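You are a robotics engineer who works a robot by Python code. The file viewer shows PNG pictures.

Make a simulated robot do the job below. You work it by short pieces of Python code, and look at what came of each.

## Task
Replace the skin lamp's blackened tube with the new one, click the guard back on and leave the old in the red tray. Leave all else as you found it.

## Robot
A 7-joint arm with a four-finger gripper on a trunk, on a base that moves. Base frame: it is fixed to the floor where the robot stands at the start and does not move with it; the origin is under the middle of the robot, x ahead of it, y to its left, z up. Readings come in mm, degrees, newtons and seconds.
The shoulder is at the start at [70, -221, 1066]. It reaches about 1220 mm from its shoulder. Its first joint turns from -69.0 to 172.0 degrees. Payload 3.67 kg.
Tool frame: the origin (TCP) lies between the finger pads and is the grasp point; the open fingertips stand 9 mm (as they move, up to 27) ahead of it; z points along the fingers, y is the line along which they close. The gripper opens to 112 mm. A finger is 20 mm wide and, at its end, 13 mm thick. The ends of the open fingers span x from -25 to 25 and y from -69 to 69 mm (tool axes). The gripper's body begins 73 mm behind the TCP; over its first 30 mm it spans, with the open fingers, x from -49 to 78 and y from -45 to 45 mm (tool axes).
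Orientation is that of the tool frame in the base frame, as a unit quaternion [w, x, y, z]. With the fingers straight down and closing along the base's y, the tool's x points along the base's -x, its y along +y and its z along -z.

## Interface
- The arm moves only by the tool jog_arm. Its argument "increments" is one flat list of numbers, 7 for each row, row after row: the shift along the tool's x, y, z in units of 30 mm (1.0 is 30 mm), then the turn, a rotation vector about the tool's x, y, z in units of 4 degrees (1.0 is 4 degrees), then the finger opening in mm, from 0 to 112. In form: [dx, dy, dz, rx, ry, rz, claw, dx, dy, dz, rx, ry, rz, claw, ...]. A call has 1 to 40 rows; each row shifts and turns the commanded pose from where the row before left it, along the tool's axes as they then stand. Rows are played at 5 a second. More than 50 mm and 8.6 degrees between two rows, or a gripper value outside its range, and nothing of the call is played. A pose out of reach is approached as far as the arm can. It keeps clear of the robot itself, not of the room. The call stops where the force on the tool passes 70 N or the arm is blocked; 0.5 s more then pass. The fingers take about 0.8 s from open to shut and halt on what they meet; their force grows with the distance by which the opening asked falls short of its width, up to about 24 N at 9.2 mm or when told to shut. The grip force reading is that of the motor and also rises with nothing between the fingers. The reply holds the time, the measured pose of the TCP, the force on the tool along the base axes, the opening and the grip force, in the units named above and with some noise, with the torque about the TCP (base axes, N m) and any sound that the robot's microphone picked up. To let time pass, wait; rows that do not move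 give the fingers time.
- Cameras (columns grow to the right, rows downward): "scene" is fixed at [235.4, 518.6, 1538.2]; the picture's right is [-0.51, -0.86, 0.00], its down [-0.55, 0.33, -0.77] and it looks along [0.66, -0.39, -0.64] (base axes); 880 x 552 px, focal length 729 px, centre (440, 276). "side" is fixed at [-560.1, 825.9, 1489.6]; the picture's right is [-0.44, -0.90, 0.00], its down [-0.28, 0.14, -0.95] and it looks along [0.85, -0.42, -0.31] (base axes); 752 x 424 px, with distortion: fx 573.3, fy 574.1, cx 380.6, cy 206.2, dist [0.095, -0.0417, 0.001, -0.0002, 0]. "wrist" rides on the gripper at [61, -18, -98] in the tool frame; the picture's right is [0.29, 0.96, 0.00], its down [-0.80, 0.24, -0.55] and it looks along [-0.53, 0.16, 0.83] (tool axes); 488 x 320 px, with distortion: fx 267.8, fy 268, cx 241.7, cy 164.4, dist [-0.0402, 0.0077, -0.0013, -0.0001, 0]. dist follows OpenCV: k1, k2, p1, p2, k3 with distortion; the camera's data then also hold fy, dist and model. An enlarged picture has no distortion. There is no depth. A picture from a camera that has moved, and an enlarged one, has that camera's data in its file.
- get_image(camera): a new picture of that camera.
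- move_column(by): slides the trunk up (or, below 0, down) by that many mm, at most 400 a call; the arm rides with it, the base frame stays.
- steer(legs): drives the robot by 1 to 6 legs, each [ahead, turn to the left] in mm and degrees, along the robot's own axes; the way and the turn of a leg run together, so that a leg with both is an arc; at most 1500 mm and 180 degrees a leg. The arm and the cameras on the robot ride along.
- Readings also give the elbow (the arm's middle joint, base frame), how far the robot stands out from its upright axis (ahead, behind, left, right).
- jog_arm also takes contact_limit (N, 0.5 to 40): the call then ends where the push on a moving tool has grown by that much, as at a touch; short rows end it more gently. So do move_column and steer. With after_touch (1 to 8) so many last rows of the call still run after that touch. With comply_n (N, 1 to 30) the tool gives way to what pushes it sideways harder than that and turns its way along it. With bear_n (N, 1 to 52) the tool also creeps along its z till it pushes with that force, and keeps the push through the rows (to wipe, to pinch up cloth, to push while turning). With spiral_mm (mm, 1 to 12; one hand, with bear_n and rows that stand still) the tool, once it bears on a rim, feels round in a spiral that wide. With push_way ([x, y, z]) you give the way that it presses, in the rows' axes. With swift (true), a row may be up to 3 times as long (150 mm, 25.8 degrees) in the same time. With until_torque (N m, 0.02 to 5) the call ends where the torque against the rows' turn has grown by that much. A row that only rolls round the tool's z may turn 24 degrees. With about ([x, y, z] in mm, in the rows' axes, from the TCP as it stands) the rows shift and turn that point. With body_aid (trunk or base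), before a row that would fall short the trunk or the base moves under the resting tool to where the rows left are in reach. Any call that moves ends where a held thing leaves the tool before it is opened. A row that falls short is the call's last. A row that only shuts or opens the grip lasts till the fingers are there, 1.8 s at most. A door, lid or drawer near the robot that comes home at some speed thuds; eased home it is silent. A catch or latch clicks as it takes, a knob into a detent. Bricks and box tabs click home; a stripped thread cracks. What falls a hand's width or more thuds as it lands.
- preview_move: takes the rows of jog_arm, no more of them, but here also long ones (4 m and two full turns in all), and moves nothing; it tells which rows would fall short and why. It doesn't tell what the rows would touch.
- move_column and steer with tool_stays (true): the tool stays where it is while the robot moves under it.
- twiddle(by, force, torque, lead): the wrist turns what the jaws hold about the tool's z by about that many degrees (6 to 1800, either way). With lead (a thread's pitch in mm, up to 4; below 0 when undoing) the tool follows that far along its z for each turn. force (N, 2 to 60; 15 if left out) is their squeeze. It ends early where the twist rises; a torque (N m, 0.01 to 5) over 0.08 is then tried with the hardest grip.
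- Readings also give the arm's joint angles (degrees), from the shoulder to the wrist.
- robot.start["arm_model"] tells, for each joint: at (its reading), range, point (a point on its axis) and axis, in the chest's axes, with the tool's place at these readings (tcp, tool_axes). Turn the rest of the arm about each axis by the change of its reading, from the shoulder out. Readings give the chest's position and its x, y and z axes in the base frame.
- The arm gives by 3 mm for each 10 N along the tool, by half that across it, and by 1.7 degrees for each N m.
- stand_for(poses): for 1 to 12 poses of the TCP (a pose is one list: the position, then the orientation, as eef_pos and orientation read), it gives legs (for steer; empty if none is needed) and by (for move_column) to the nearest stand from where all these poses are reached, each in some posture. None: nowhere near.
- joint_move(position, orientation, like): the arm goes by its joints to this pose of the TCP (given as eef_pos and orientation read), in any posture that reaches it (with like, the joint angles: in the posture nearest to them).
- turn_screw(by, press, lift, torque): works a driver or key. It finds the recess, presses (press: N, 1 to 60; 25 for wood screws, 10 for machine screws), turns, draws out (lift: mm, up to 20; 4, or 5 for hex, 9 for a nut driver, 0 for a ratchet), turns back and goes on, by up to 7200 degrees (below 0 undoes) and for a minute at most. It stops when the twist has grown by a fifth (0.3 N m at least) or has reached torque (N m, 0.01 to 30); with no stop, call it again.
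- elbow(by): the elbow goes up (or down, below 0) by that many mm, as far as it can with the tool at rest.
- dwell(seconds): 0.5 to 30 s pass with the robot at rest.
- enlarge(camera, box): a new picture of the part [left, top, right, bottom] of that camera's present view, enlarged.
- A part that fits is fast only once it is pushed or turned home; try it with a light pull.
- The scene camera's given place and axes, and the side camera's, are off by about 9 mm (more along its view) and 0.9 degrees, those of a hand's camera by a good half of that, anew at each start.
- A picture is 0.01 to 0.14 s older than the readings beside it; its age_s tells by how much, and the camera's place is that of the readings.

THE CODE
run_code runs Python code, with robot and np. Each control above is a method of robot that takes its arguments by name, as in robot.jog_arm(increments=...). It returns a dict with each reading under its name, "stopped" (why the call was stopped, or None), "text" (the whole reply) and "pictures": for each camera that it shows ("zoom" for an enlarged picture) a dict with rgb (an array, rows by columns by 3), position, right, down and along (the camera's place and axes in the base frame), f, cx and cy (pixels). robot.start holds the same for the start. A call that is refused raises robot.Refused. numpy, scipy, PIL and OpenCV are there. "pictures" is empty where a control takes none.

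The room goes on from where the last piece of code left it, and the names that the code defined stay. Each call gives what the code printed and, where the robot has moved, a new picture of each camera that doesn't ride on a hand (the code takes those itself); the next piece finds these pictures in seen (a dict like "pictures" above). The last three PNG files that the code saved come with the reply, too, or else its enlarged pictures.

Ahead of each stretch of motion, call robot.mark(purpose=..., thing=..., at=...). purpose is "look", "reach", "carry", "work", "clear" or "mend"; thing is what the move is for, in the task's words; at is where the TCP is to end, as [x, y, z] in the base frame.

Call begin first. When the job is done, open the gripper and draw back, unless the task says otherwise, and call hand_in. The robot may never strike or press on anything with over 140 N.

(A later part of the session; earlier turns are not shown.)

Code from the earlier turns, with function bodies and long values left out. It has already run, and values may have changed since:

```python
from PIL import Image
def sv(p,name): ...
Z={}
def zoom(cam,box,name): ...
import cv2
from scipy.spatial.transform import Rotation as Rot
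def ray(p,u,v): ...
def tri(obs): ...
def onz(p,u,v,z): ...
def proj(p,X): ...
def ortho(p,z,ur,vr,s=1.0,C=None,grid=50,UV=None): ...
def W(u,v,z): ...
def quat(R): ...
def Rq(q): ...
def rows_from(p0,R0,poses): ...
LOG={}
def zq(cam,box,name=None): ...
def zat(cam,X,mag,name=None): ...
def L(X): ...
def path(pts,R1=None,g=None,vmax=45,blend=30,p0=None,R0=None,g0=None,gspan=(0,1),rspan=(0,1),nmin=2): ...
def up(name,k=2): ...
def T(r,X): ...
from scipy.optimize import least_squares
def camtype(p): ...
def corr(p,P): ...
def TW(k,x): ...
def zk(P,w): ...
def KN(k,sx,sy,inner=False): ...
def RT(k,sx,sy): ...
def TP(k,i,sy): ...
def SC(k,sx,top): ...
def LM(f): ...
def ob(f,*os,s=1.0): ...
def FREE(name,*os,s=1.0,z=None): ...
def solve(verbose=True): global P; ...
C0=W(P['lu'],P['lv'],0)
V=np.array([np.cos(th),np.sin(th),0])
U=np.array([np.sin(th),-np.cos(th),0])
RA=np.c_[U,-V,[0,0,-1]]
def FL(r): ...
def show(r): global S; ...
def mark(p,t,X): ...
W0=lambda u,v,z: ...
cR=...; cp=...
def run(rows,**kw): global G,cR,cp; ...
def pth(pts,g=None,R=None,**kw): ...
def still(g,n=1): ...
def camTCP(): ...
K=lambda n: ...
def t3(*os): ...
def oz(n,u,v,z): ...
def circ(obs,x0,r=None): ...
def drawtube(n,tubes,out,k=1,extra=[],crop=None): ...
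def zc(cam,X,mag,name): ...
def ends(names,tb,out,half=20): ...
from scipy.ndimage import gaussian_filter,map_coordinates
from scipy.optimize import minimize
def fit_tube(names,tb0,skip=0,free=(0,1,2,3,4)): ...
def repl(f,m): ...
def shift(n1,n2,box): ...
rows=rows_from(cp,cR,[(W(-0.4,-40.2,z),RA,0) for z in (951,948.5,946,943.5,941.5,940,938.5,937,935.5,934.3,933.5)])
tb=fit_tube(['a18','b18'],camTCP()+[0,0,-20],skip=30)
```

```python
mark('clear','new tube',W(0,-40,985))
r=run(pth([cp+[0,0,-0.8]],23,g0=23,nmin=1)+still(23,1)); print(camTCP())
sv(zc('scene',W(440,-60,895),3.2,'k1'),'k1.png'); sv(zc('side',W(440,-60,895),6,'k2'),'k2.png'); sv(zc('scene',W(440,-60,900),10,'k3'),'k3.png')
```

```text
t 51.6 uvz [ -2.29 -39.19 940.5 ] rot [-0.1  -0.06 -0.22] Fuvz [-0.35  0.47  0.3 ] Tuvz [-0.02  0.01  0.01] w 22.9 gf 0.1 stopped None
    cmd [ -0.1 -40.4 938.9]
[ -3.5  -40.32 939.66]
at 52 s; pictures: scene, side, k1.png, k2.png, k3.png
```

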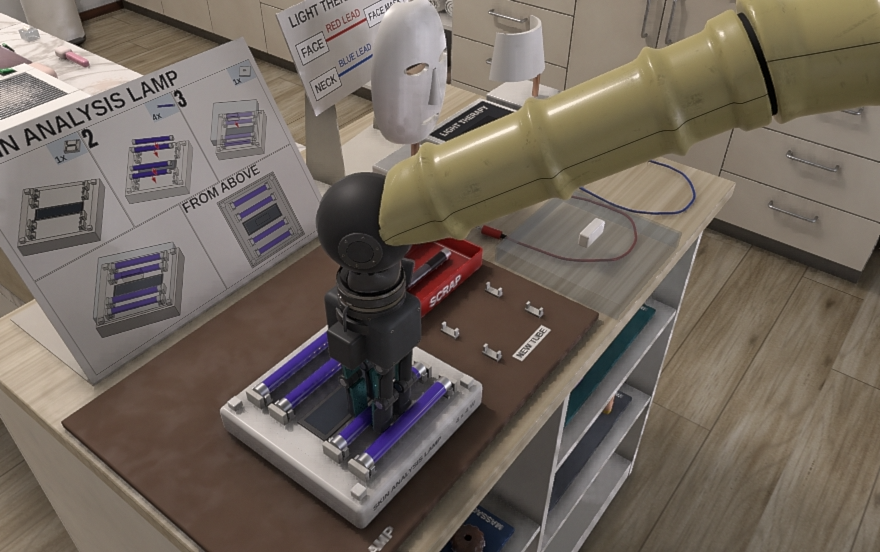

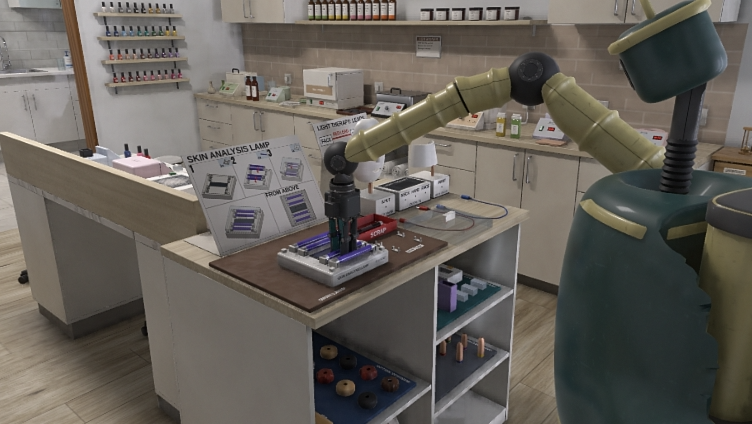

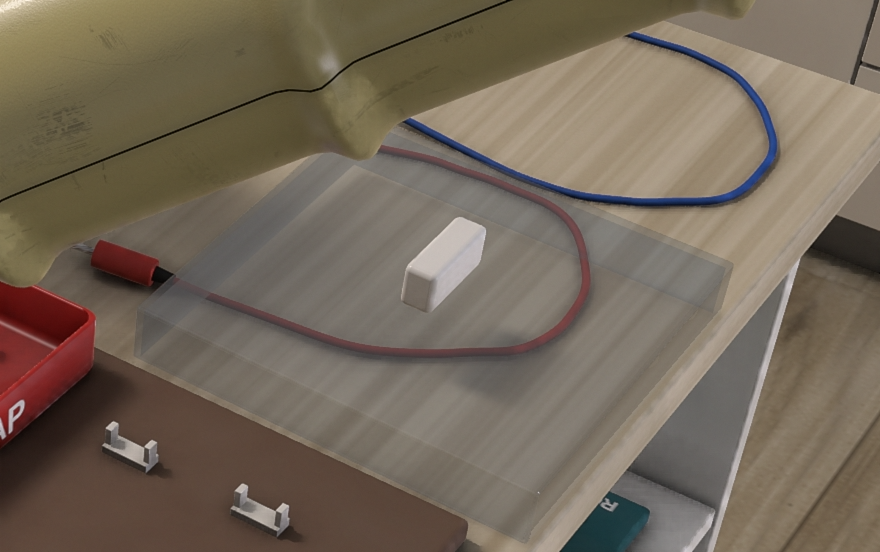

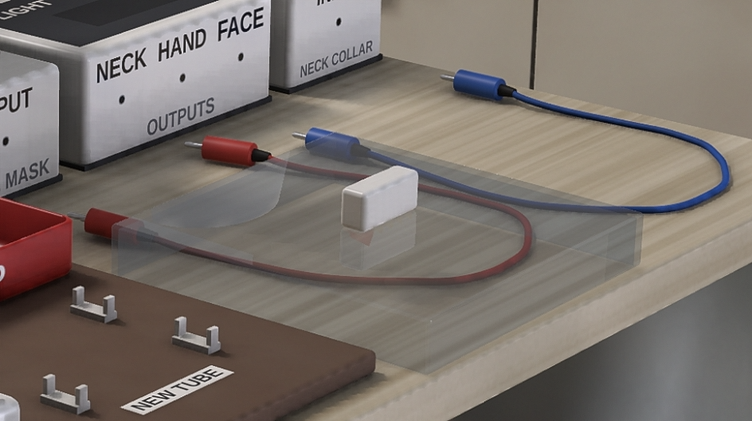

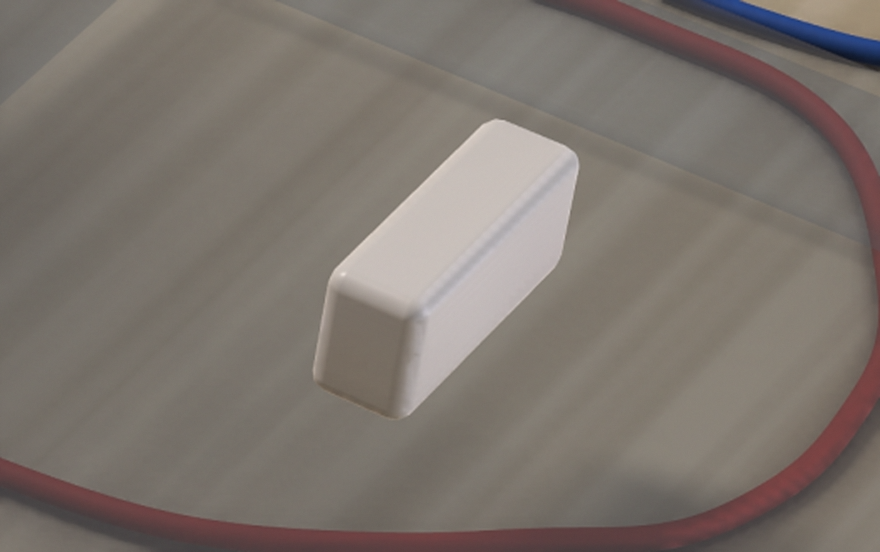

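```python
GH,GT=98.3,26.0
def gpt(x,p): return W(*(x[:3]+Rot.from_rotvec(np.radians(x[3:6])).apply(p)))
def fit_guard(obs,x0):
    def res(x):
        out=[]
        for n,(su,sv_,top),u,v in obs:
            c=K(n); X=gpt(x,[su*GH,sv_*GH,0 if top else -GT]); out+=list((proj(c,X)[0]-[u,v])*np.linalg.norm(X-c['position'])/c['f'])
        return np.array(out)
    s=least_squares(res,np.array(x0,float)); return s.x,np.abs(s.fun).max()
gk,e=fit_guard([('k1',(-1,1,1),138,315),('k1',(-1,1,0),135,358),('k1',(1,-1,1),733,265),('k1',(1,-1,0),722,309),('k1',(-1,-1,1),539,493),('k1',(-1,-1,0),528,545),
 ('k2',(-1,1,1),112,225),('k2',(-1,1,0),113,274),('k2',(1,-1,1),643,212),('k2',(1,-1,0),640,263),('k2',(-1,-1,1),430,321),('k2',(-1,-1,0),428,374)],[440,-60,888,0,0,0]); print(gk,e)
print('knob top',t3(('k3',455,214),('k2',380,182)),L(gpt(gk,[0,0,22])))
g5,e=fit_guard([('a5',(-1,1,1),125,257),('b5',(-1,1,1),56,150),('a5',(1,-1,1),727,199),('b5',(1,-1,1),699,132),('a5',(-1,1,0),131,298),('b5',(-1,1,0),60,206),('a5',(-1,-1,1),450,487)],[0,0,952,0,0,0]); print(g5,e)
def drawguard(n,x,out,k=1):
    c=K(n); im=cv2.resize(c['rgb'],None,fx=k,fy=k,interpolation=cv2.INTER_CUBIC).copy()
    cs=[(-1,-1),(1,-1),(1,1),(-1,1)]; pts=[]
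    for i in range(4):
        a,b=np.array(cs[i])*GH,np.array(cs[(i+1)%4])*GH
        for z in (0,-GT): pts+=[[*(a+(b-a)*t),z] for t in np.linspace(0,1,25)]
        pts+=[[*a,-GT*t] for t in np.linspace(0,1,5)]
    for x_,y_ in proj(c,np.array([gpt(x,p) for p in pts])): cv2.circle(im,(int(((x_+.5)*k-.5)*16),int(((y_+.5)*k-.5)*16)),14,(0,255,0),-1,cv2.LINE_AA,4)
    Image.fromarray(im).save(out)
def edge_guard(names,x0,free=(0,1,2,3,4,5),size=False):
    x=np.r_[np.array(x0,float),GH,GH]
    E=[((-1,1,0),(-1,-1,0)),((-1,-1,0),(1,-1,0)),((1,-1,0),(1,1,0)),((1,1,0),(-1,1,0)),((-1,1,0),(-1,1,-1)),((1,-1,0),(1,-1,-1)),((-1,1,-1),(-1,-1,-1)),((-1,-1,-1),(1,-1,-1))]
    A=[];D=[]
    for a,b in E:
        a,b=np.array(a,float),np.array(b,float)
        for t in np.linspace(0.02,0.98,60 if a[2]==b[2] else 16): A.append(a+(b-a)*t); D.append(a+(b-a)*(t+0.005))
    A,D=np.array(A),np.array(D)
    for sig_mm in (0.8,0.4):
        data=[]
        for n in names:
            c=K(n); ppm=c['f']/np.linalg.norm(L(c['position'])-x[:3]); im=c['rgb'].astype(float)**0.7; s=max(sig_mm*ppm,0.9)
            data.append((c,[gaussian_filter(im[...,i],s,order=(0,1))*s for i in range(3)],[gaussian_filter(im[...,i],s,order=(1,0))*s for i in range(3)]))
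        fr=list(free)+([6,7] if size else [])
        def cost(y):
            t=x.copy(); t[fr]=y; R=Rot.from_rotvec(np.radians(t[3:6])); M=np.array([U,V,[0,0,1]]); sc_=np.array([t[6],t[7],GT])
            XA=C0+(t[:3]+R.apply(A*sc_))@M; XD=C0+(t[:3]+R.apply(D*sc_))@M; tot=0
            for c,gx,gy in data:
                q=proj(c,XA); d=proj(c,XD)-q; d/=np.linalg.norm(d,axis=1)[:,None]
                g=sum((map_coordinates(gx[i],q.T[::-1],order=1)*d[:,1]-map_coordinates(gy[i],q.T[::-1],order=1)*d[:,0])**2 for i in range(3))
                tot-=np.sum(np.log(g+.3))
            return tot
        y0=x[fr]; st=np.array([1,1,1,.4,.4,.4,.5,.5])[fr]*sig_mm
        for _ in range(2): y0=minimize(cost,y0,method='Nelder-Mead',options=dict(initial_simplex=np.vstack([y0,y0+np.diag(st)]),xatol=0.01,fatol=0.01,maxiter=2500)).x
        x[fr]=y0
    return x
g0=edge_guard(['a','s1'],[0,0,936,0,0,0],size=True); print('seated',g0)
gk2=edge_guard(['k1','k2'],gk,size=True); print('parked',gk2)
print('lifted',edge_guard(['a5','b5'],g5,size=True))
drawguard('a',g0,'x1.png');drawguard('k1',gk2,'x2.png');drawguard('k2',gk2,'x3.png')
```

```text
[437.34 -62.86 890.66   0.69  -0.93  -0.03] 1.8133777853887725
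knob top (array([441.68, -59.99, 910.2 ]), [0.0, 0.0]) [436.98 -63.13 912.66]
[ -0.6   -0.03 953.51   1.06  -0.87   0.65] 1.9905961586007608
seated [ -1.36   0.53 937.01   0.17   0.17   0.11  99.86  98.7 ]
parked [439.22 -60.97 891.34   0.66  -0.37  -0.35 100.17  98.66]
lifted [  0.68   1.76 951.78   0.14  -0.87  -0.19  98.49  99.98]
at 52 s; pictures: x1.png, x2.png, x3.png
```

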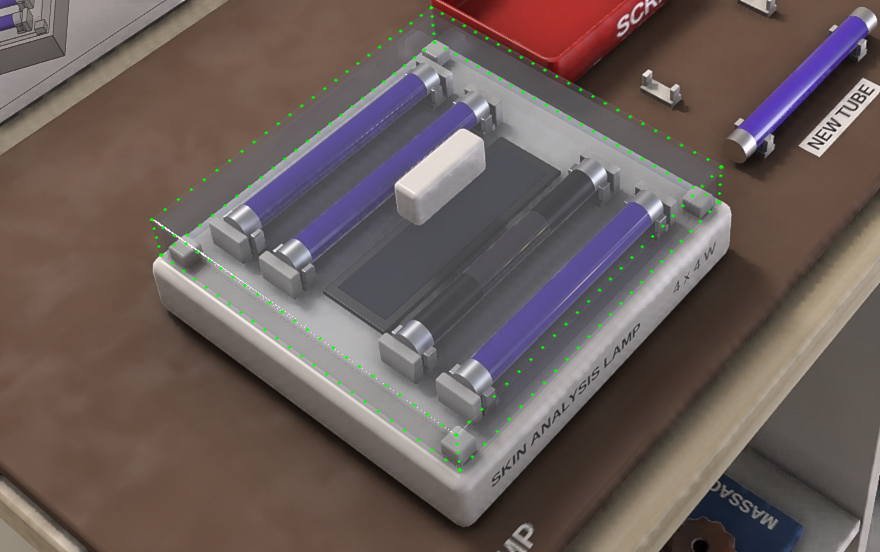

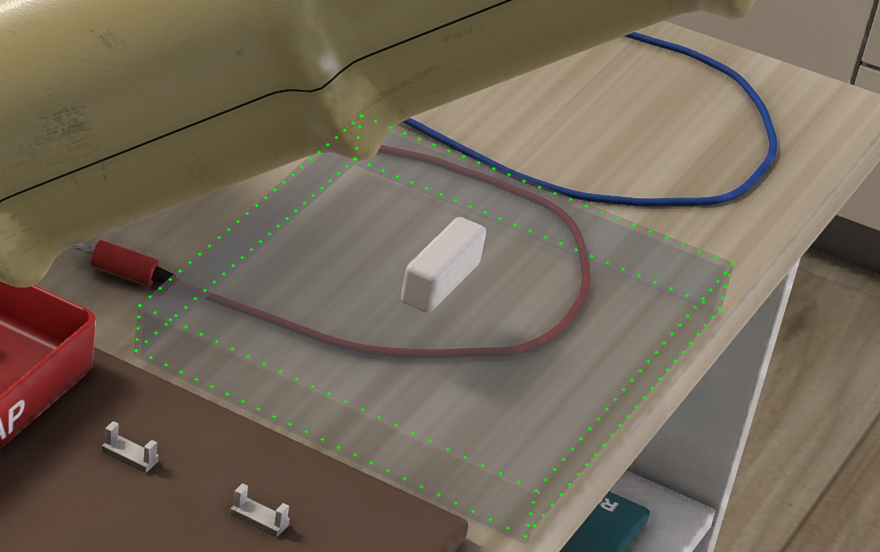

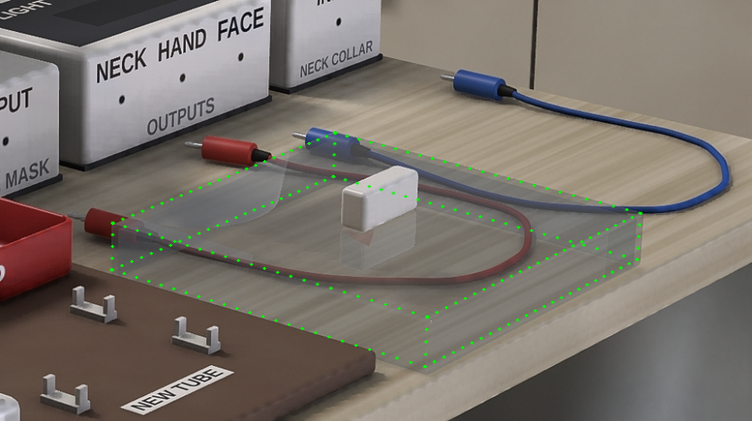

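```python
GH,GT=98.5,28.0
g0=edge_guard(['a','s1'],[0,0,936.4,0,0,0]); print('seated',g0)
gk2=edge_guard(['k1','k2'],[440,-61,889.5,0.8,-0.4,0]); print('parked',gk2)
g5=edge_guard(['a5','b5'],[0,0,953,0,0,0]);print('lifted',g5)
Rk=Rot.from_rotvec(np.radians(0.6*U-0.4*V)).as_matrix()@RA
mark('reach','guard',W(440.5,-61,920.5))
r=run(pth([cp+[0,0,61],W(440.5,-61,990),W(440.5,-61,932),W(440.5,-61,920.5)],36,R=Rk,vmax=40,blend=[34,42,1],gspan=(0.2,0.4),rspan=(0.2,0.8))); print(camTCP())
LOG['w20']=r
sv(zc('scene',W(0,-50,919),4.6,'O20'),'O20.png'); sv(zc('side',W(440,-60,915),6,'b20'),'b20.png'); zq('wrist',[0,0,488,320],'w20');up('w20')
```

```text
seated [ -1.85  -0.27 937.31   0.22  -0.27  -0.22  98.5   98.5 ]
parked [440.33 -60.43 891.39   0.56  -0.47  -0.45  98.5   98.5 ]
lifted [  0.45   0.13 953.13  -0.2   -0.27  -0.41  98.5   98.5 ]
t 55.8 uvz [438.74 -61.19 921.3 ] rot [ 0.7  -0.22 -0.06] Fuvz [-1.05 -0.97  2.7 ] Tuvz [ 0.02 -0.05 -0.04] w 35.3 gf 0.1 stopped None
    cmd [440.5 -61.  920.5]
[437.32 -61.11 920.45]
at 56 s; pictures: scene, side, O20.png, b20.png, w20.png
```

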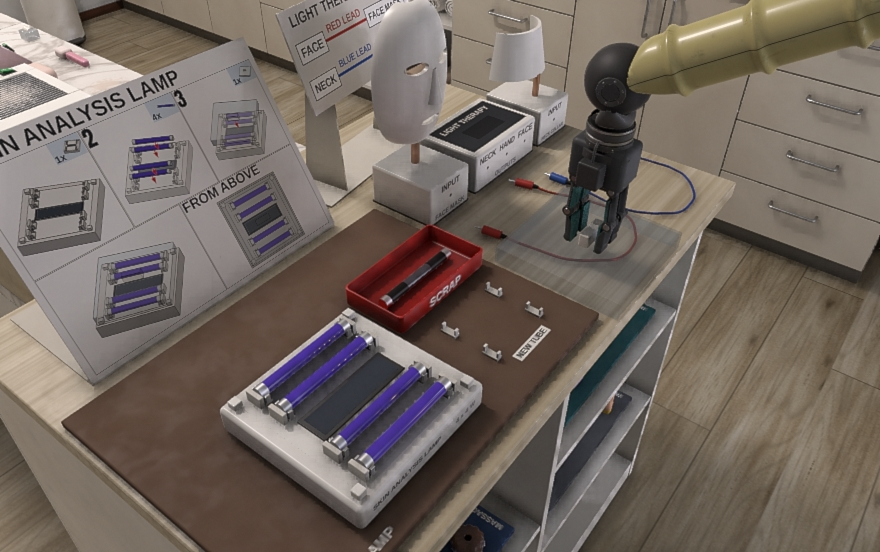

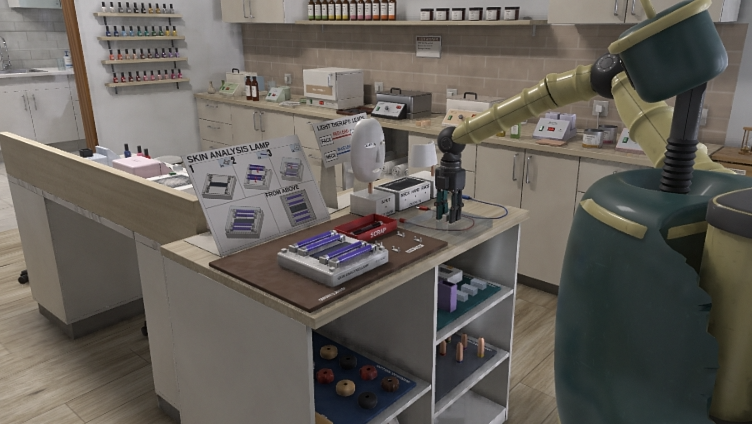

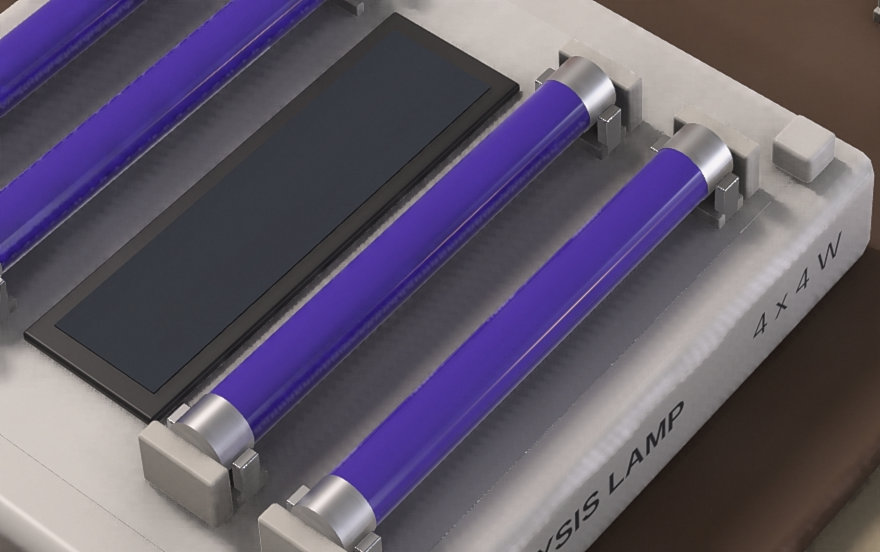

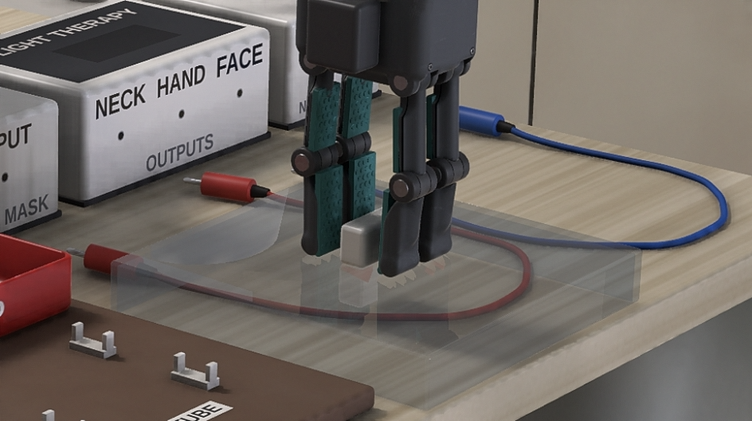

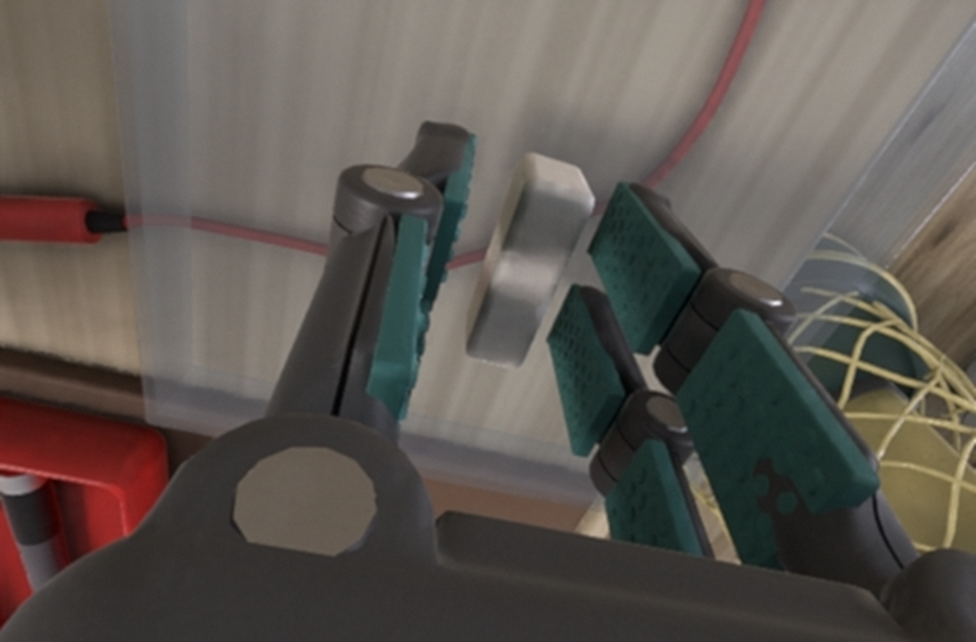

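```python
print('tube vs old',shift('O7','O20',(180,395,255,450)),shift('O7','O20',(555,58,618,110)))
r=run(pth([cp-1.6*V+0.8*U+[0,0,0.8]],22,R=Rk,g0=22,nmin=1)+still(0,3)); print(camTCP())
assert 14<r['gripper_width']<18
mark('carry','guard',W(0,0,967))
r=run(pth([cp+[0,0,108],W(0,0.3,1030),W(0,0.3,998),W(0,0.3,992)],0,vmax=38,blend=[45,26,1],rspan=(0.1,0.5))); print(camTCP()); LOG['w21']=r
zat('scene',W(-5,-9,925),2.3,'a21'); zat('side',W(-5,-9,925),6,'b21'); zq('wrist',[0,0,488,320],'w21');up('w21')
c_=camTCP()
for i in range(3): print(edge_guard(['a21','b21'],[c_[0]+i-1,c_[1],c_[2]-30,0,0,0]))
```

```text
tube vs old (-1.11, -0.18, 0.98) (-1.16, -0.7, 0.97)
t 57.0 uvz [439.65 -62.12 921.6 ] rot [ 0.76 -0.32 -0.06] Fuvz [-0.23 -1.85 -0.3 ] Tuvz [-0.   -0.03  0.  ] w 16.2 gf 23.8 stopped None
    mean force: [-0.72, -0.42, 0.87]
    cmd [441.3 -62.6 921.3]
[439.28 -62.94 919.13]
t 61.4 uvz [ -2.71  -0.45 992.3 ] rot [ 0.16 -0.03 -0.06] Fuvz [-0.26 -0.11 -2.7 ] Tuvz [0. 0. 0.] w 16.2 gf 23.7 stopped None
    cmd [ -0.    0.3 992. ]
[ -1.92   0.35 990.52]
[ -3.83  -1.15 961.39  -0.13   0.17  -0.45  98.5   98.5 ]
[ -3.85  -1.16 961.41  -0.15   0.18  -0.47  98.5   98.5 ]
[ -3.98  -0.85 963.61   0.69  -1.08  -0.43  98.5   98.5 ]
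at 61 s; pictures: scene, side, a21.png, b21.png, w21.png
```

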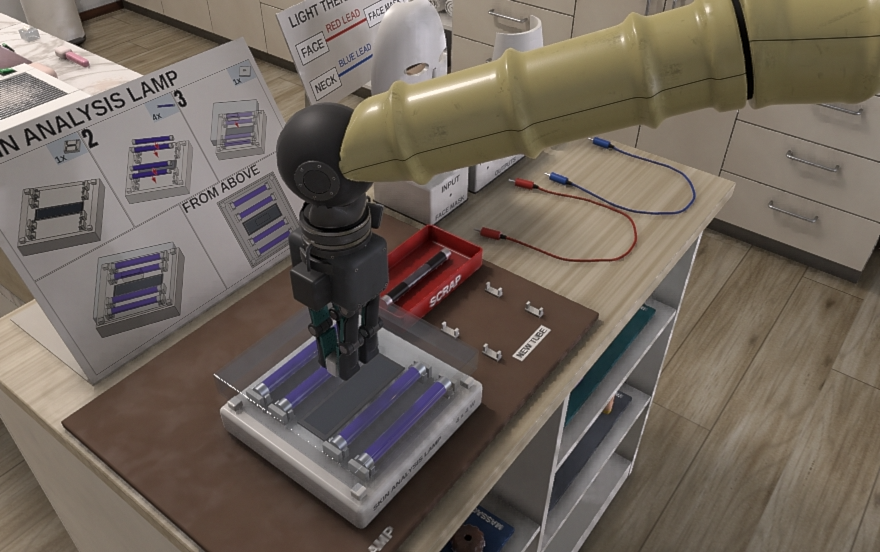

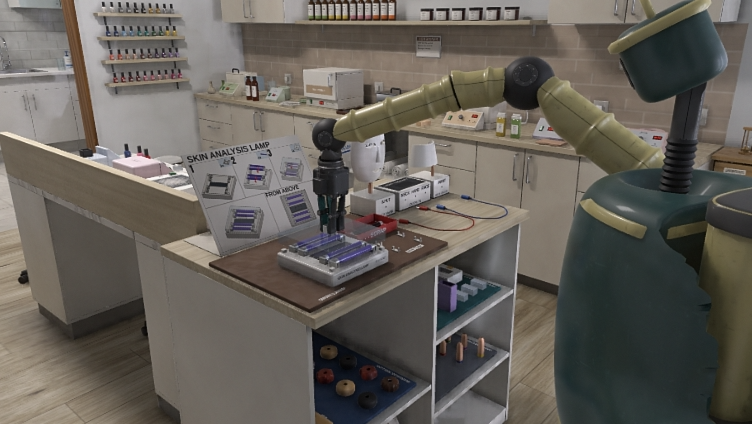

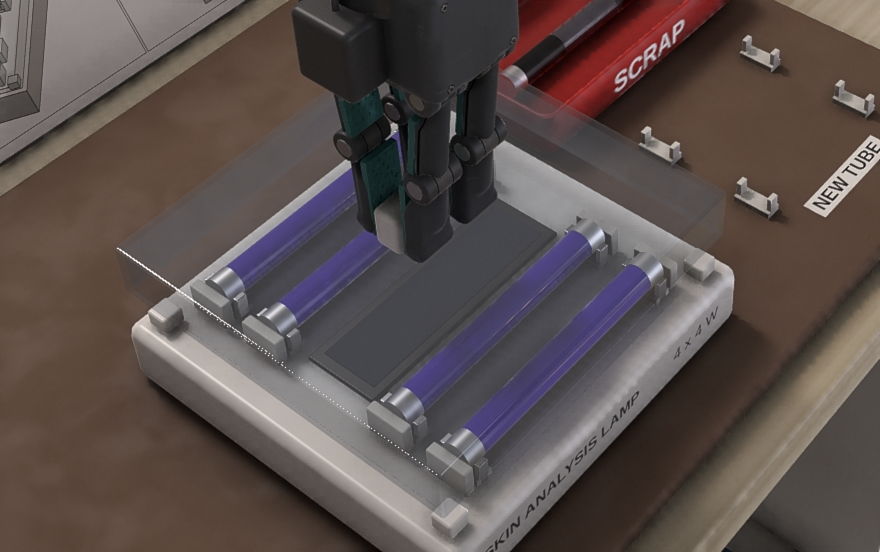

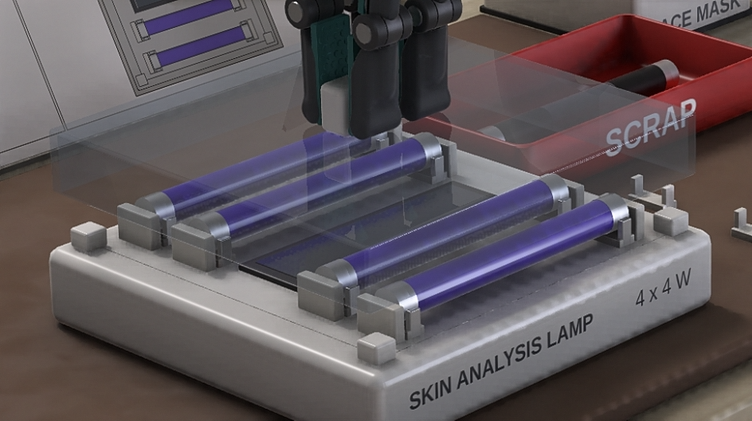

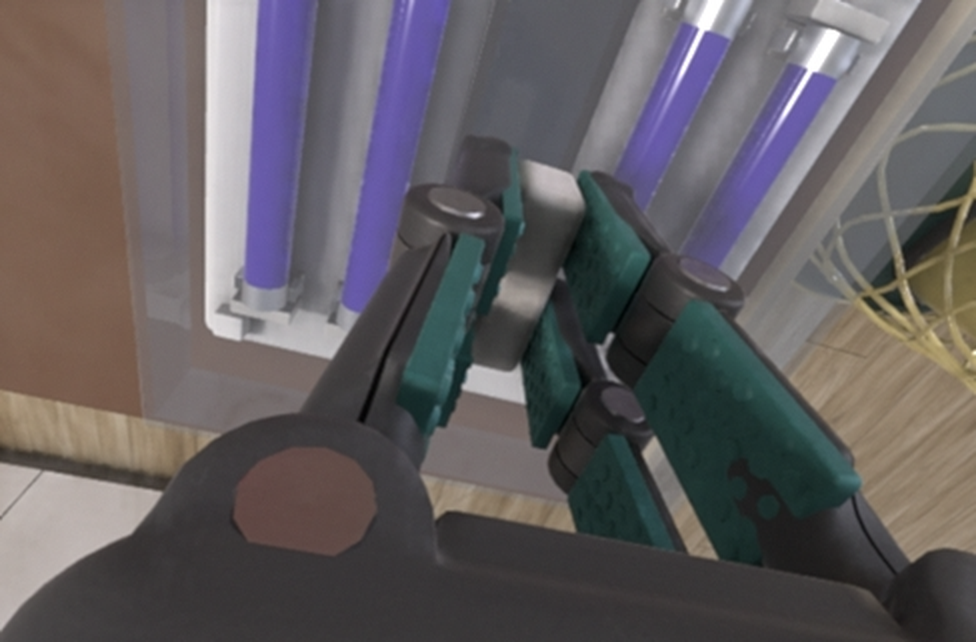

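```python
def disp(n1,n2,m1,m2,pa,pb,ha=10,hb=10,ga=None,gb=None):
    def sh(n1,n2,p,h,g):
        A=cv2.cvtColor(Z[n1]['rgb'],cv2.COLOR_RGB2GRAY); B=cv2.cvtColor(Z[n2]['rgb'],cv2.COLOR_RGB2GRAY); s=4
        m=cv2.matchTemplate(B[g[1]-h-s:g[1]+h+s+1,g[0]-h-s:g[0]+h+s+1],A[p[1]-h:p[1]+h+1,p[0]-h:p[0]+h+1],cv2.TM_CCOEFF_NORMED); _,sc_,_,(x,y)=cv2.minMaxLoc(m[1:-1,1:-1]); x+=1;y+=1
        sub=lambda a,b,c:float(np.clip((a-c)/(2*(a-2*b+c)),-1,1))
        return g[0]+x-s+sub(*m[y,x-1:x+2]),g[1]+y-s+sub(*m[y-1:y+2,x]),sc_
    qa=sh(n1,n2,pa,ha,ga); qb=sh(m1,m2,pb,hb,gb)
    X0,_=t3((n1,*pa),(m1,*pb)); X1,e=t3((n2,*qa[:2]),(m2,*qb[:2])); X2,_=t3((n2,*ga),(m2,*gb))
    print(X0,'d',X1-X0,'manual',X2-X0,np.round(qa,2),np.round(qb,2),e)
disp('a5','a21','b5','b21',(125,257),(56,150),8,7,(117,249),(50,134))
disp('a5','a21','b5','b21',(727,199),(699,132),7,7,(725,192),(696,117))
disp('a5','a21','b5','b21',(390,232),(337,118),12,14,(385,223),(331,102))
disp('a5','a21','b5','b21',(422,199),(372,51),11,11,(417,191),(366,35))
print('seated corners',t3(('a',153,220),('s1',60,166)),t3(('e',706,213),('s1',535,151)))
print('lamp moved',shift('a5','a21',(430,500,500,540)),shift('b5','b21',(400,310,600,410)))
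```

```text
[-97.94  99.93 952.11] d [-3.85 -4.09 11.42] manual [-3.11 -0.58  8.44] [118.98 248.99   0.92] [ 54.   130.     0.56] [0.1, 0.1]
[100.72 -96.83 952.33] d [-2.3  -2.01  6.38] manual [-3.46 -1.02  8.22] [729.   194.     0.23] [698.34 121.     0.34] [0.3, 0.3]
[-23.45   2.08 969.82] d [-2.36  0.18  9.25] manual [-2.69  0.03  8.06] [384.27 220.63   0.96] [332.    99.13   0.98] [0.4, 0.4]
[ -23.52  -21.03 1005.67] d [-2.85 -1.15  9.3 ] manual [-3.6  -0.86  8.29] [418.04 188.68   0.96] [368.17  32.44   0.96] [0.2, 0.2]
seated corners (array([-98.49,  99.8 , 934.97]), [0.1, 0.1]) (array([ 98.17, -98.28, 937.  ]), [0.1, 0.1])
lamp moved (-0.56, -0.65, 0.91) (-0.7, -0.02, 0.99)
at 61 s; pictures: none, as the robot has not moved
```

```python
Rg=Rot.from_rotvec(np.radians([0,0,0.1])).as_matrix()@RA
r=run(pth([W(2.2,0.9,984),W(2.2,0.9,967.3)],0,R=Rg,vmax=3.5,blend=3,rspan=(0,0.4)),contact_limit=4); print(camTCP())
zat('scene',W(-5,-9,925),2.3,'a22'); zat('side',W(-5,-9,925),6,'b22')
c_=camTCP()
for i in range(3): print(edge_guard(['a22','b22'],[c_[0]+i-2,c_[1],c_[2]-30,0,0,0]))
```

```text
t 63.6 uvz [ -0.81   1.25 968.3 ] rot [-0.03 -0.16 -0.06] Fuvz [ 0.41 -1.36 -3.4 ] Tuvz [-0.02 -0.07  0.13] w 16.2 gf 23.5 stopped None
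    cmd [  2.2   0.9 967.3]
[ -0.89   0.66 967.74]
[ -1.84   1.69 937.49  -0.31   0.34   0.26  98.5   98.5 ]
[ -1.84   1.7  937.48  -0.31   0.34   0.26  98.5   98.5 ]
[ -1.84   1.69 937.49  -0.31   0.34   0.26  98.5   98.5 ]
at 64 s; pictures: scene, side, a22.png, b22.png
```

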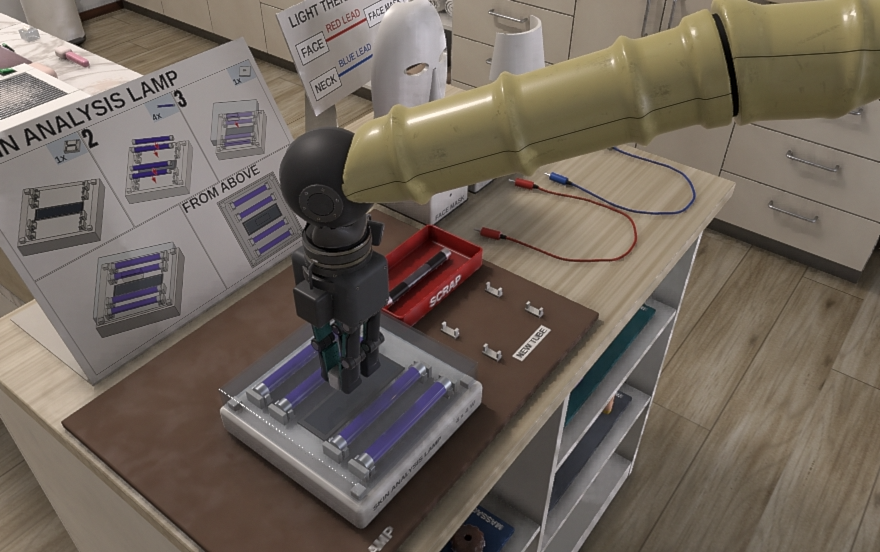

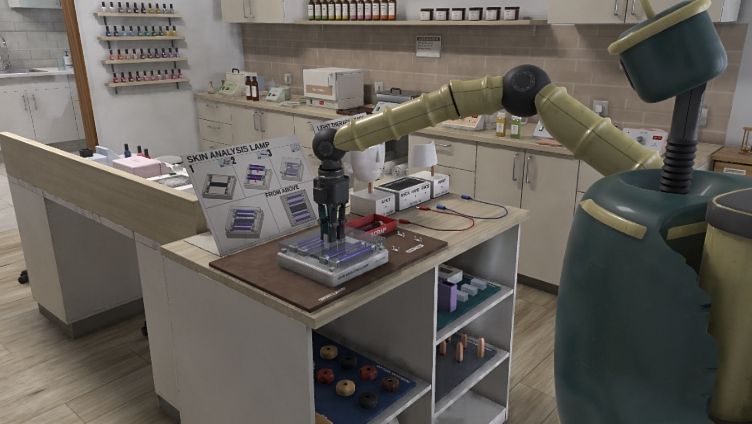

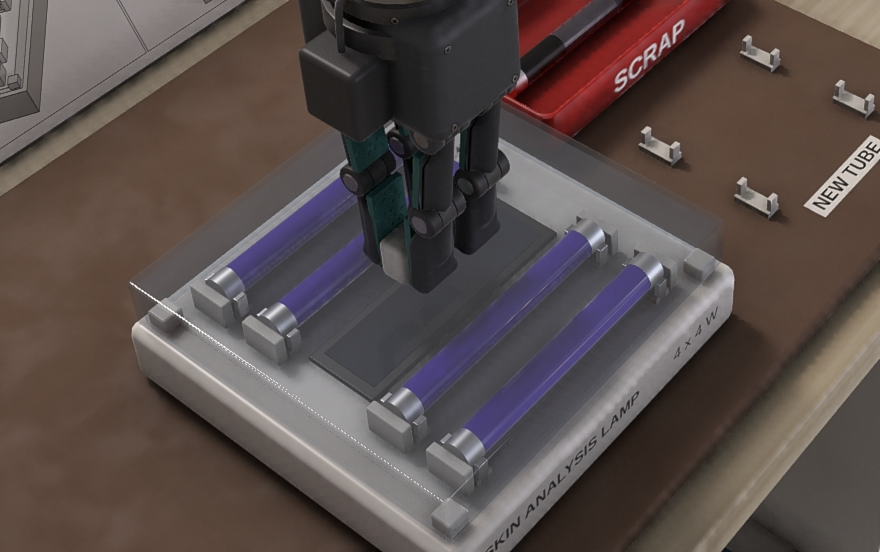

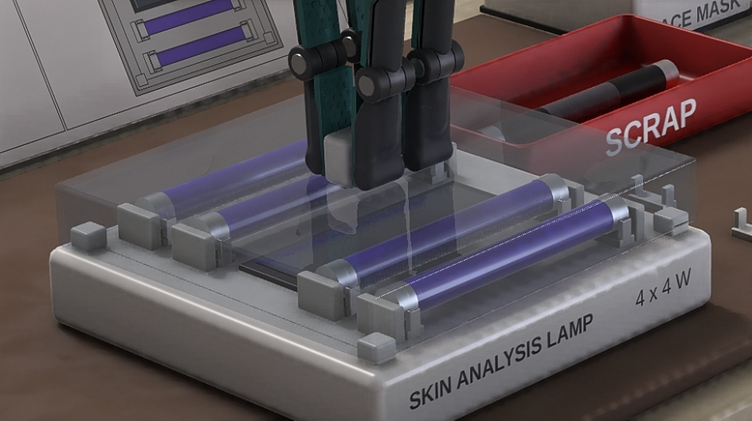

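```python
mark('work','guard',W(0,0.3,966))
r=run(pth([W(2.4,0.4,958.5)],0,R=Rg,vmax=1.8),contact_limit=22); print(camTCP())
zat('scene',W(-5,-9,925),2.3,'a23'); zat('side',W(-5,-9,925),6,'b23')
print(edge_guard(['a23','b23'],[-1,0,936.5,0,0,0]))
```

```text
t 65.2 uvz [  0.08   0.78 965.7 ] rot [ 0.29  0.19 -0.06] Fuvz [ 3.33 -2.15 11.7 ] Tuvz [0.06 0.28 0.12] w 16.2 gf 24.2 stopped None
    heard: snap
    cmd [  2.4   0.4 958.5]
[  0.29   0.57 965.52]
[ -1.98  -1.37 937.6    0.14  -0.25  -0.4   98.5   98.5 ]
at 65 s; pictures: scene, side, a23.png, b23.png
```

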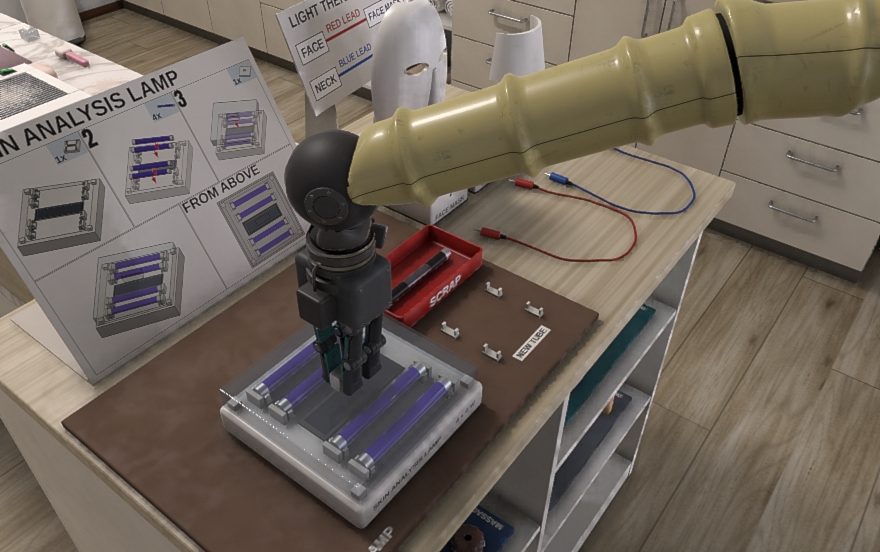

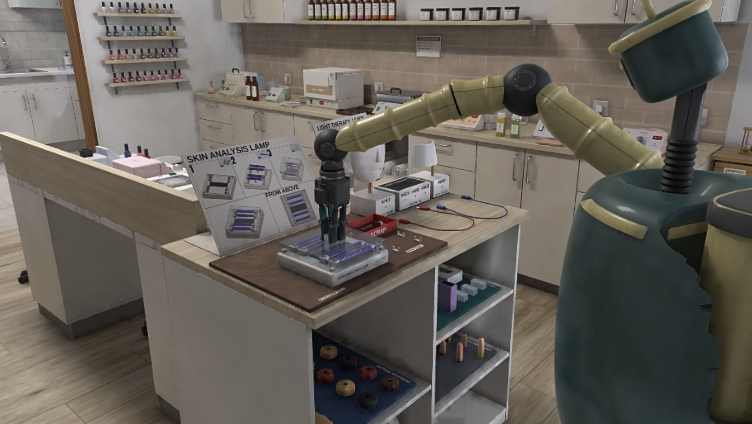

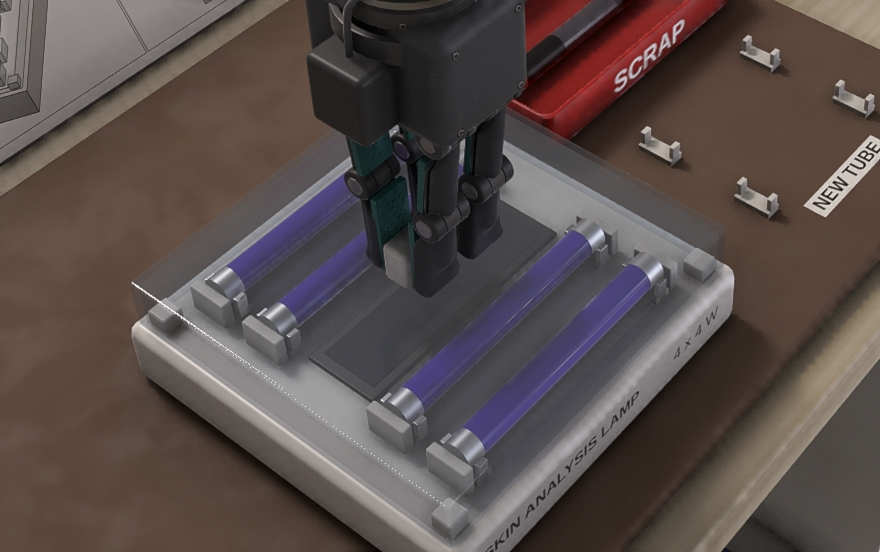

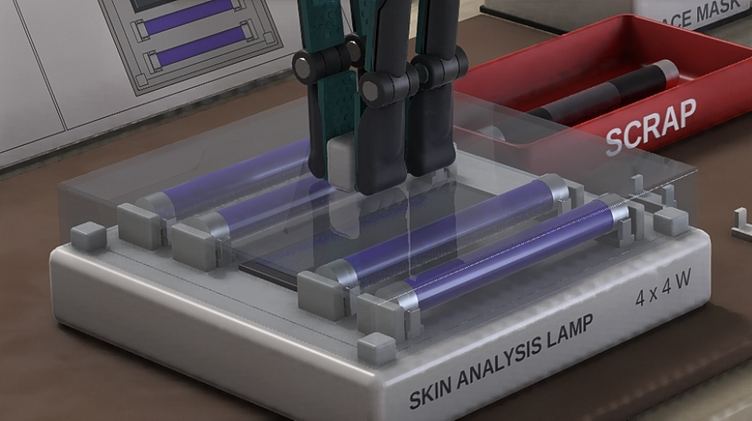

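```python
r=run(pth([W(2.9,0.1,965.4)],0,R=Rg,vmax=2.2)+still(0,3)); print(camTCP())
zat('scene',W(-5,-9,925),2.3,'a24'); Z['b24']=zat('side',W(-5,-9,925),6)
print('guard corner',shift('a23','a24',(120,270,160,305)),'knob',shift('b23','b24',(322,135,360,195)))
```

```text
t 66.9 uvz [  0.08   0.78 965.7 ] rot [ 0.19  0.13 -0.06] Fuvz [-1.32 -1.08 -1.9 ] Tuvz [ 0.07 -0.28  0.05] w 16.2 gf 24.1 stopped None
    mean force: [-1.33, 0.08, -1.91]
    cmd [  2.9   0.1 965.4]
[  0.05   0.34 965.28]
guard corner (0.02, -0.01, 1.0) knob (-0.06, -0.02, 1.0)
at 67 s; pictures: scene, side, a24.png
```

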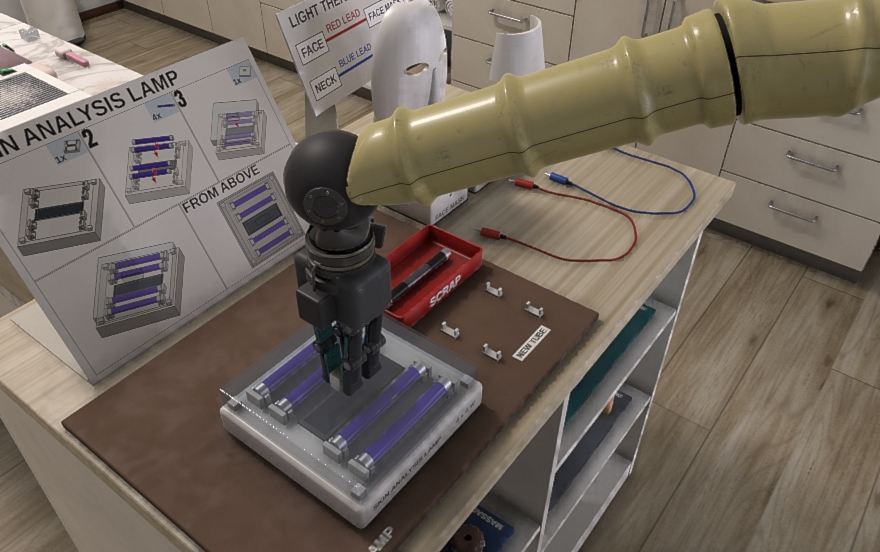

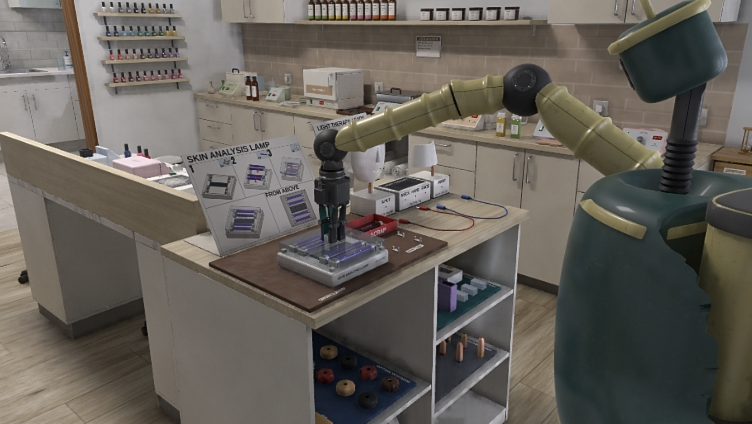

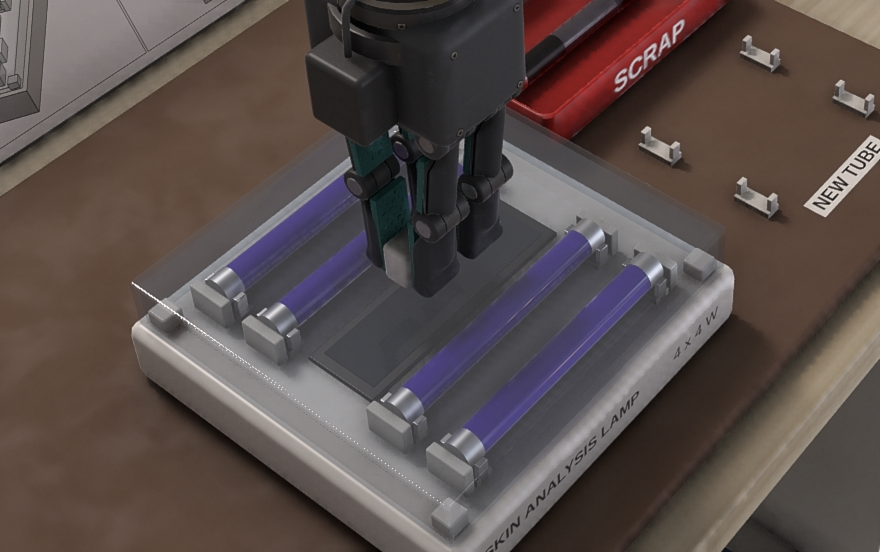

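```python
r=run(pth([W(2.7,0.0,966.1)],0,R=Rg,nmin=1)+still(0,3))
Z['a25']=zat('scene',W(-5,-9,925),2.3); Z['b25']=zat('side',W(-5,-9,925),6)
s1_,s2_=shift('a23','a25',(120,270,160,305)),shift('b23','b25',(322,135,360,195)); print(s1_,s2_)
if 'pop' not in r['text'] and abs(s2_[1])<0.5:
    mark('clear','guard',W(60,-130,1085))
    r=run(pth([cp+[0,0,-0.5]],30,R=Rg,g0=30,nmin=1)+still(50,1))
    r=run(pth([cp+[0,0,75],W(60,-130,1085)],112,vmax=32,blend=35,gspan=(0.05,0.6)))
    zq('scene',[200,290,500,540],'aE'); zq('side',[265,205,435,300],'sE'); sv(zc('scene',W(330,20,880),2.2,'tE'),'tE.png')
    print('knob',shift('a','aE',(390,125,490,230)),shift('s1','sE',(255,108,340,170)),'guard corner',shift('a','aE',(140,205,200,270)),shift('s1','sE',(500,140,550,205)),'lamp',shift('a','aE',(480,320,660,490)))
```

```text
t 67.8 uvz [ -0.01   0.81 965.8 ] rot [ 0.1   0.06 -0.06] Fuvz [-1.53 -0.55 -2.5 ] Tuvz [-0.09 -0.43  0.11] w 16.2 gf 24.1 stopped None
    mean force: [-1.44, 0.08, -2.53]
    cmd [  2.7   0.  966.1]
(0.03, -0.02, 1.0) (-0.06, -0.02, 1.0)
t 68.8 uvz [  0.43   0.84 965.1 ] rot [ 0.1   0.06 -0.06] Fuvz [ 0.37 -0.15  0.6 ] Tuvz [-0.01  0.01  0.01] w 50.0 gf 0.2 stopped None
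    cmd [  2.7   0.  965.6]
t 71.0 uvz [  59.31 -132.29 1086.9 ] rot [ 0.03 -0.25 -0.06] Fuvz [-0.03  0.45  0.3 ] Tuvz [-0.01 -0.02 -0.01] w 112.4 gf 0.0 stopped None
    cmd [  60. -130. 1085.]
knob (0.62, -0.02, 0.99) (0.5, 0.11, 0.98) guard corner (0.54, 0.14, 0.96) (0.41, 0.07, 0.95) lamp (-0.01, 0.62, 0.99)
at 71 s; pictures: scene, side, aE.png, sE.png, tE.png
```

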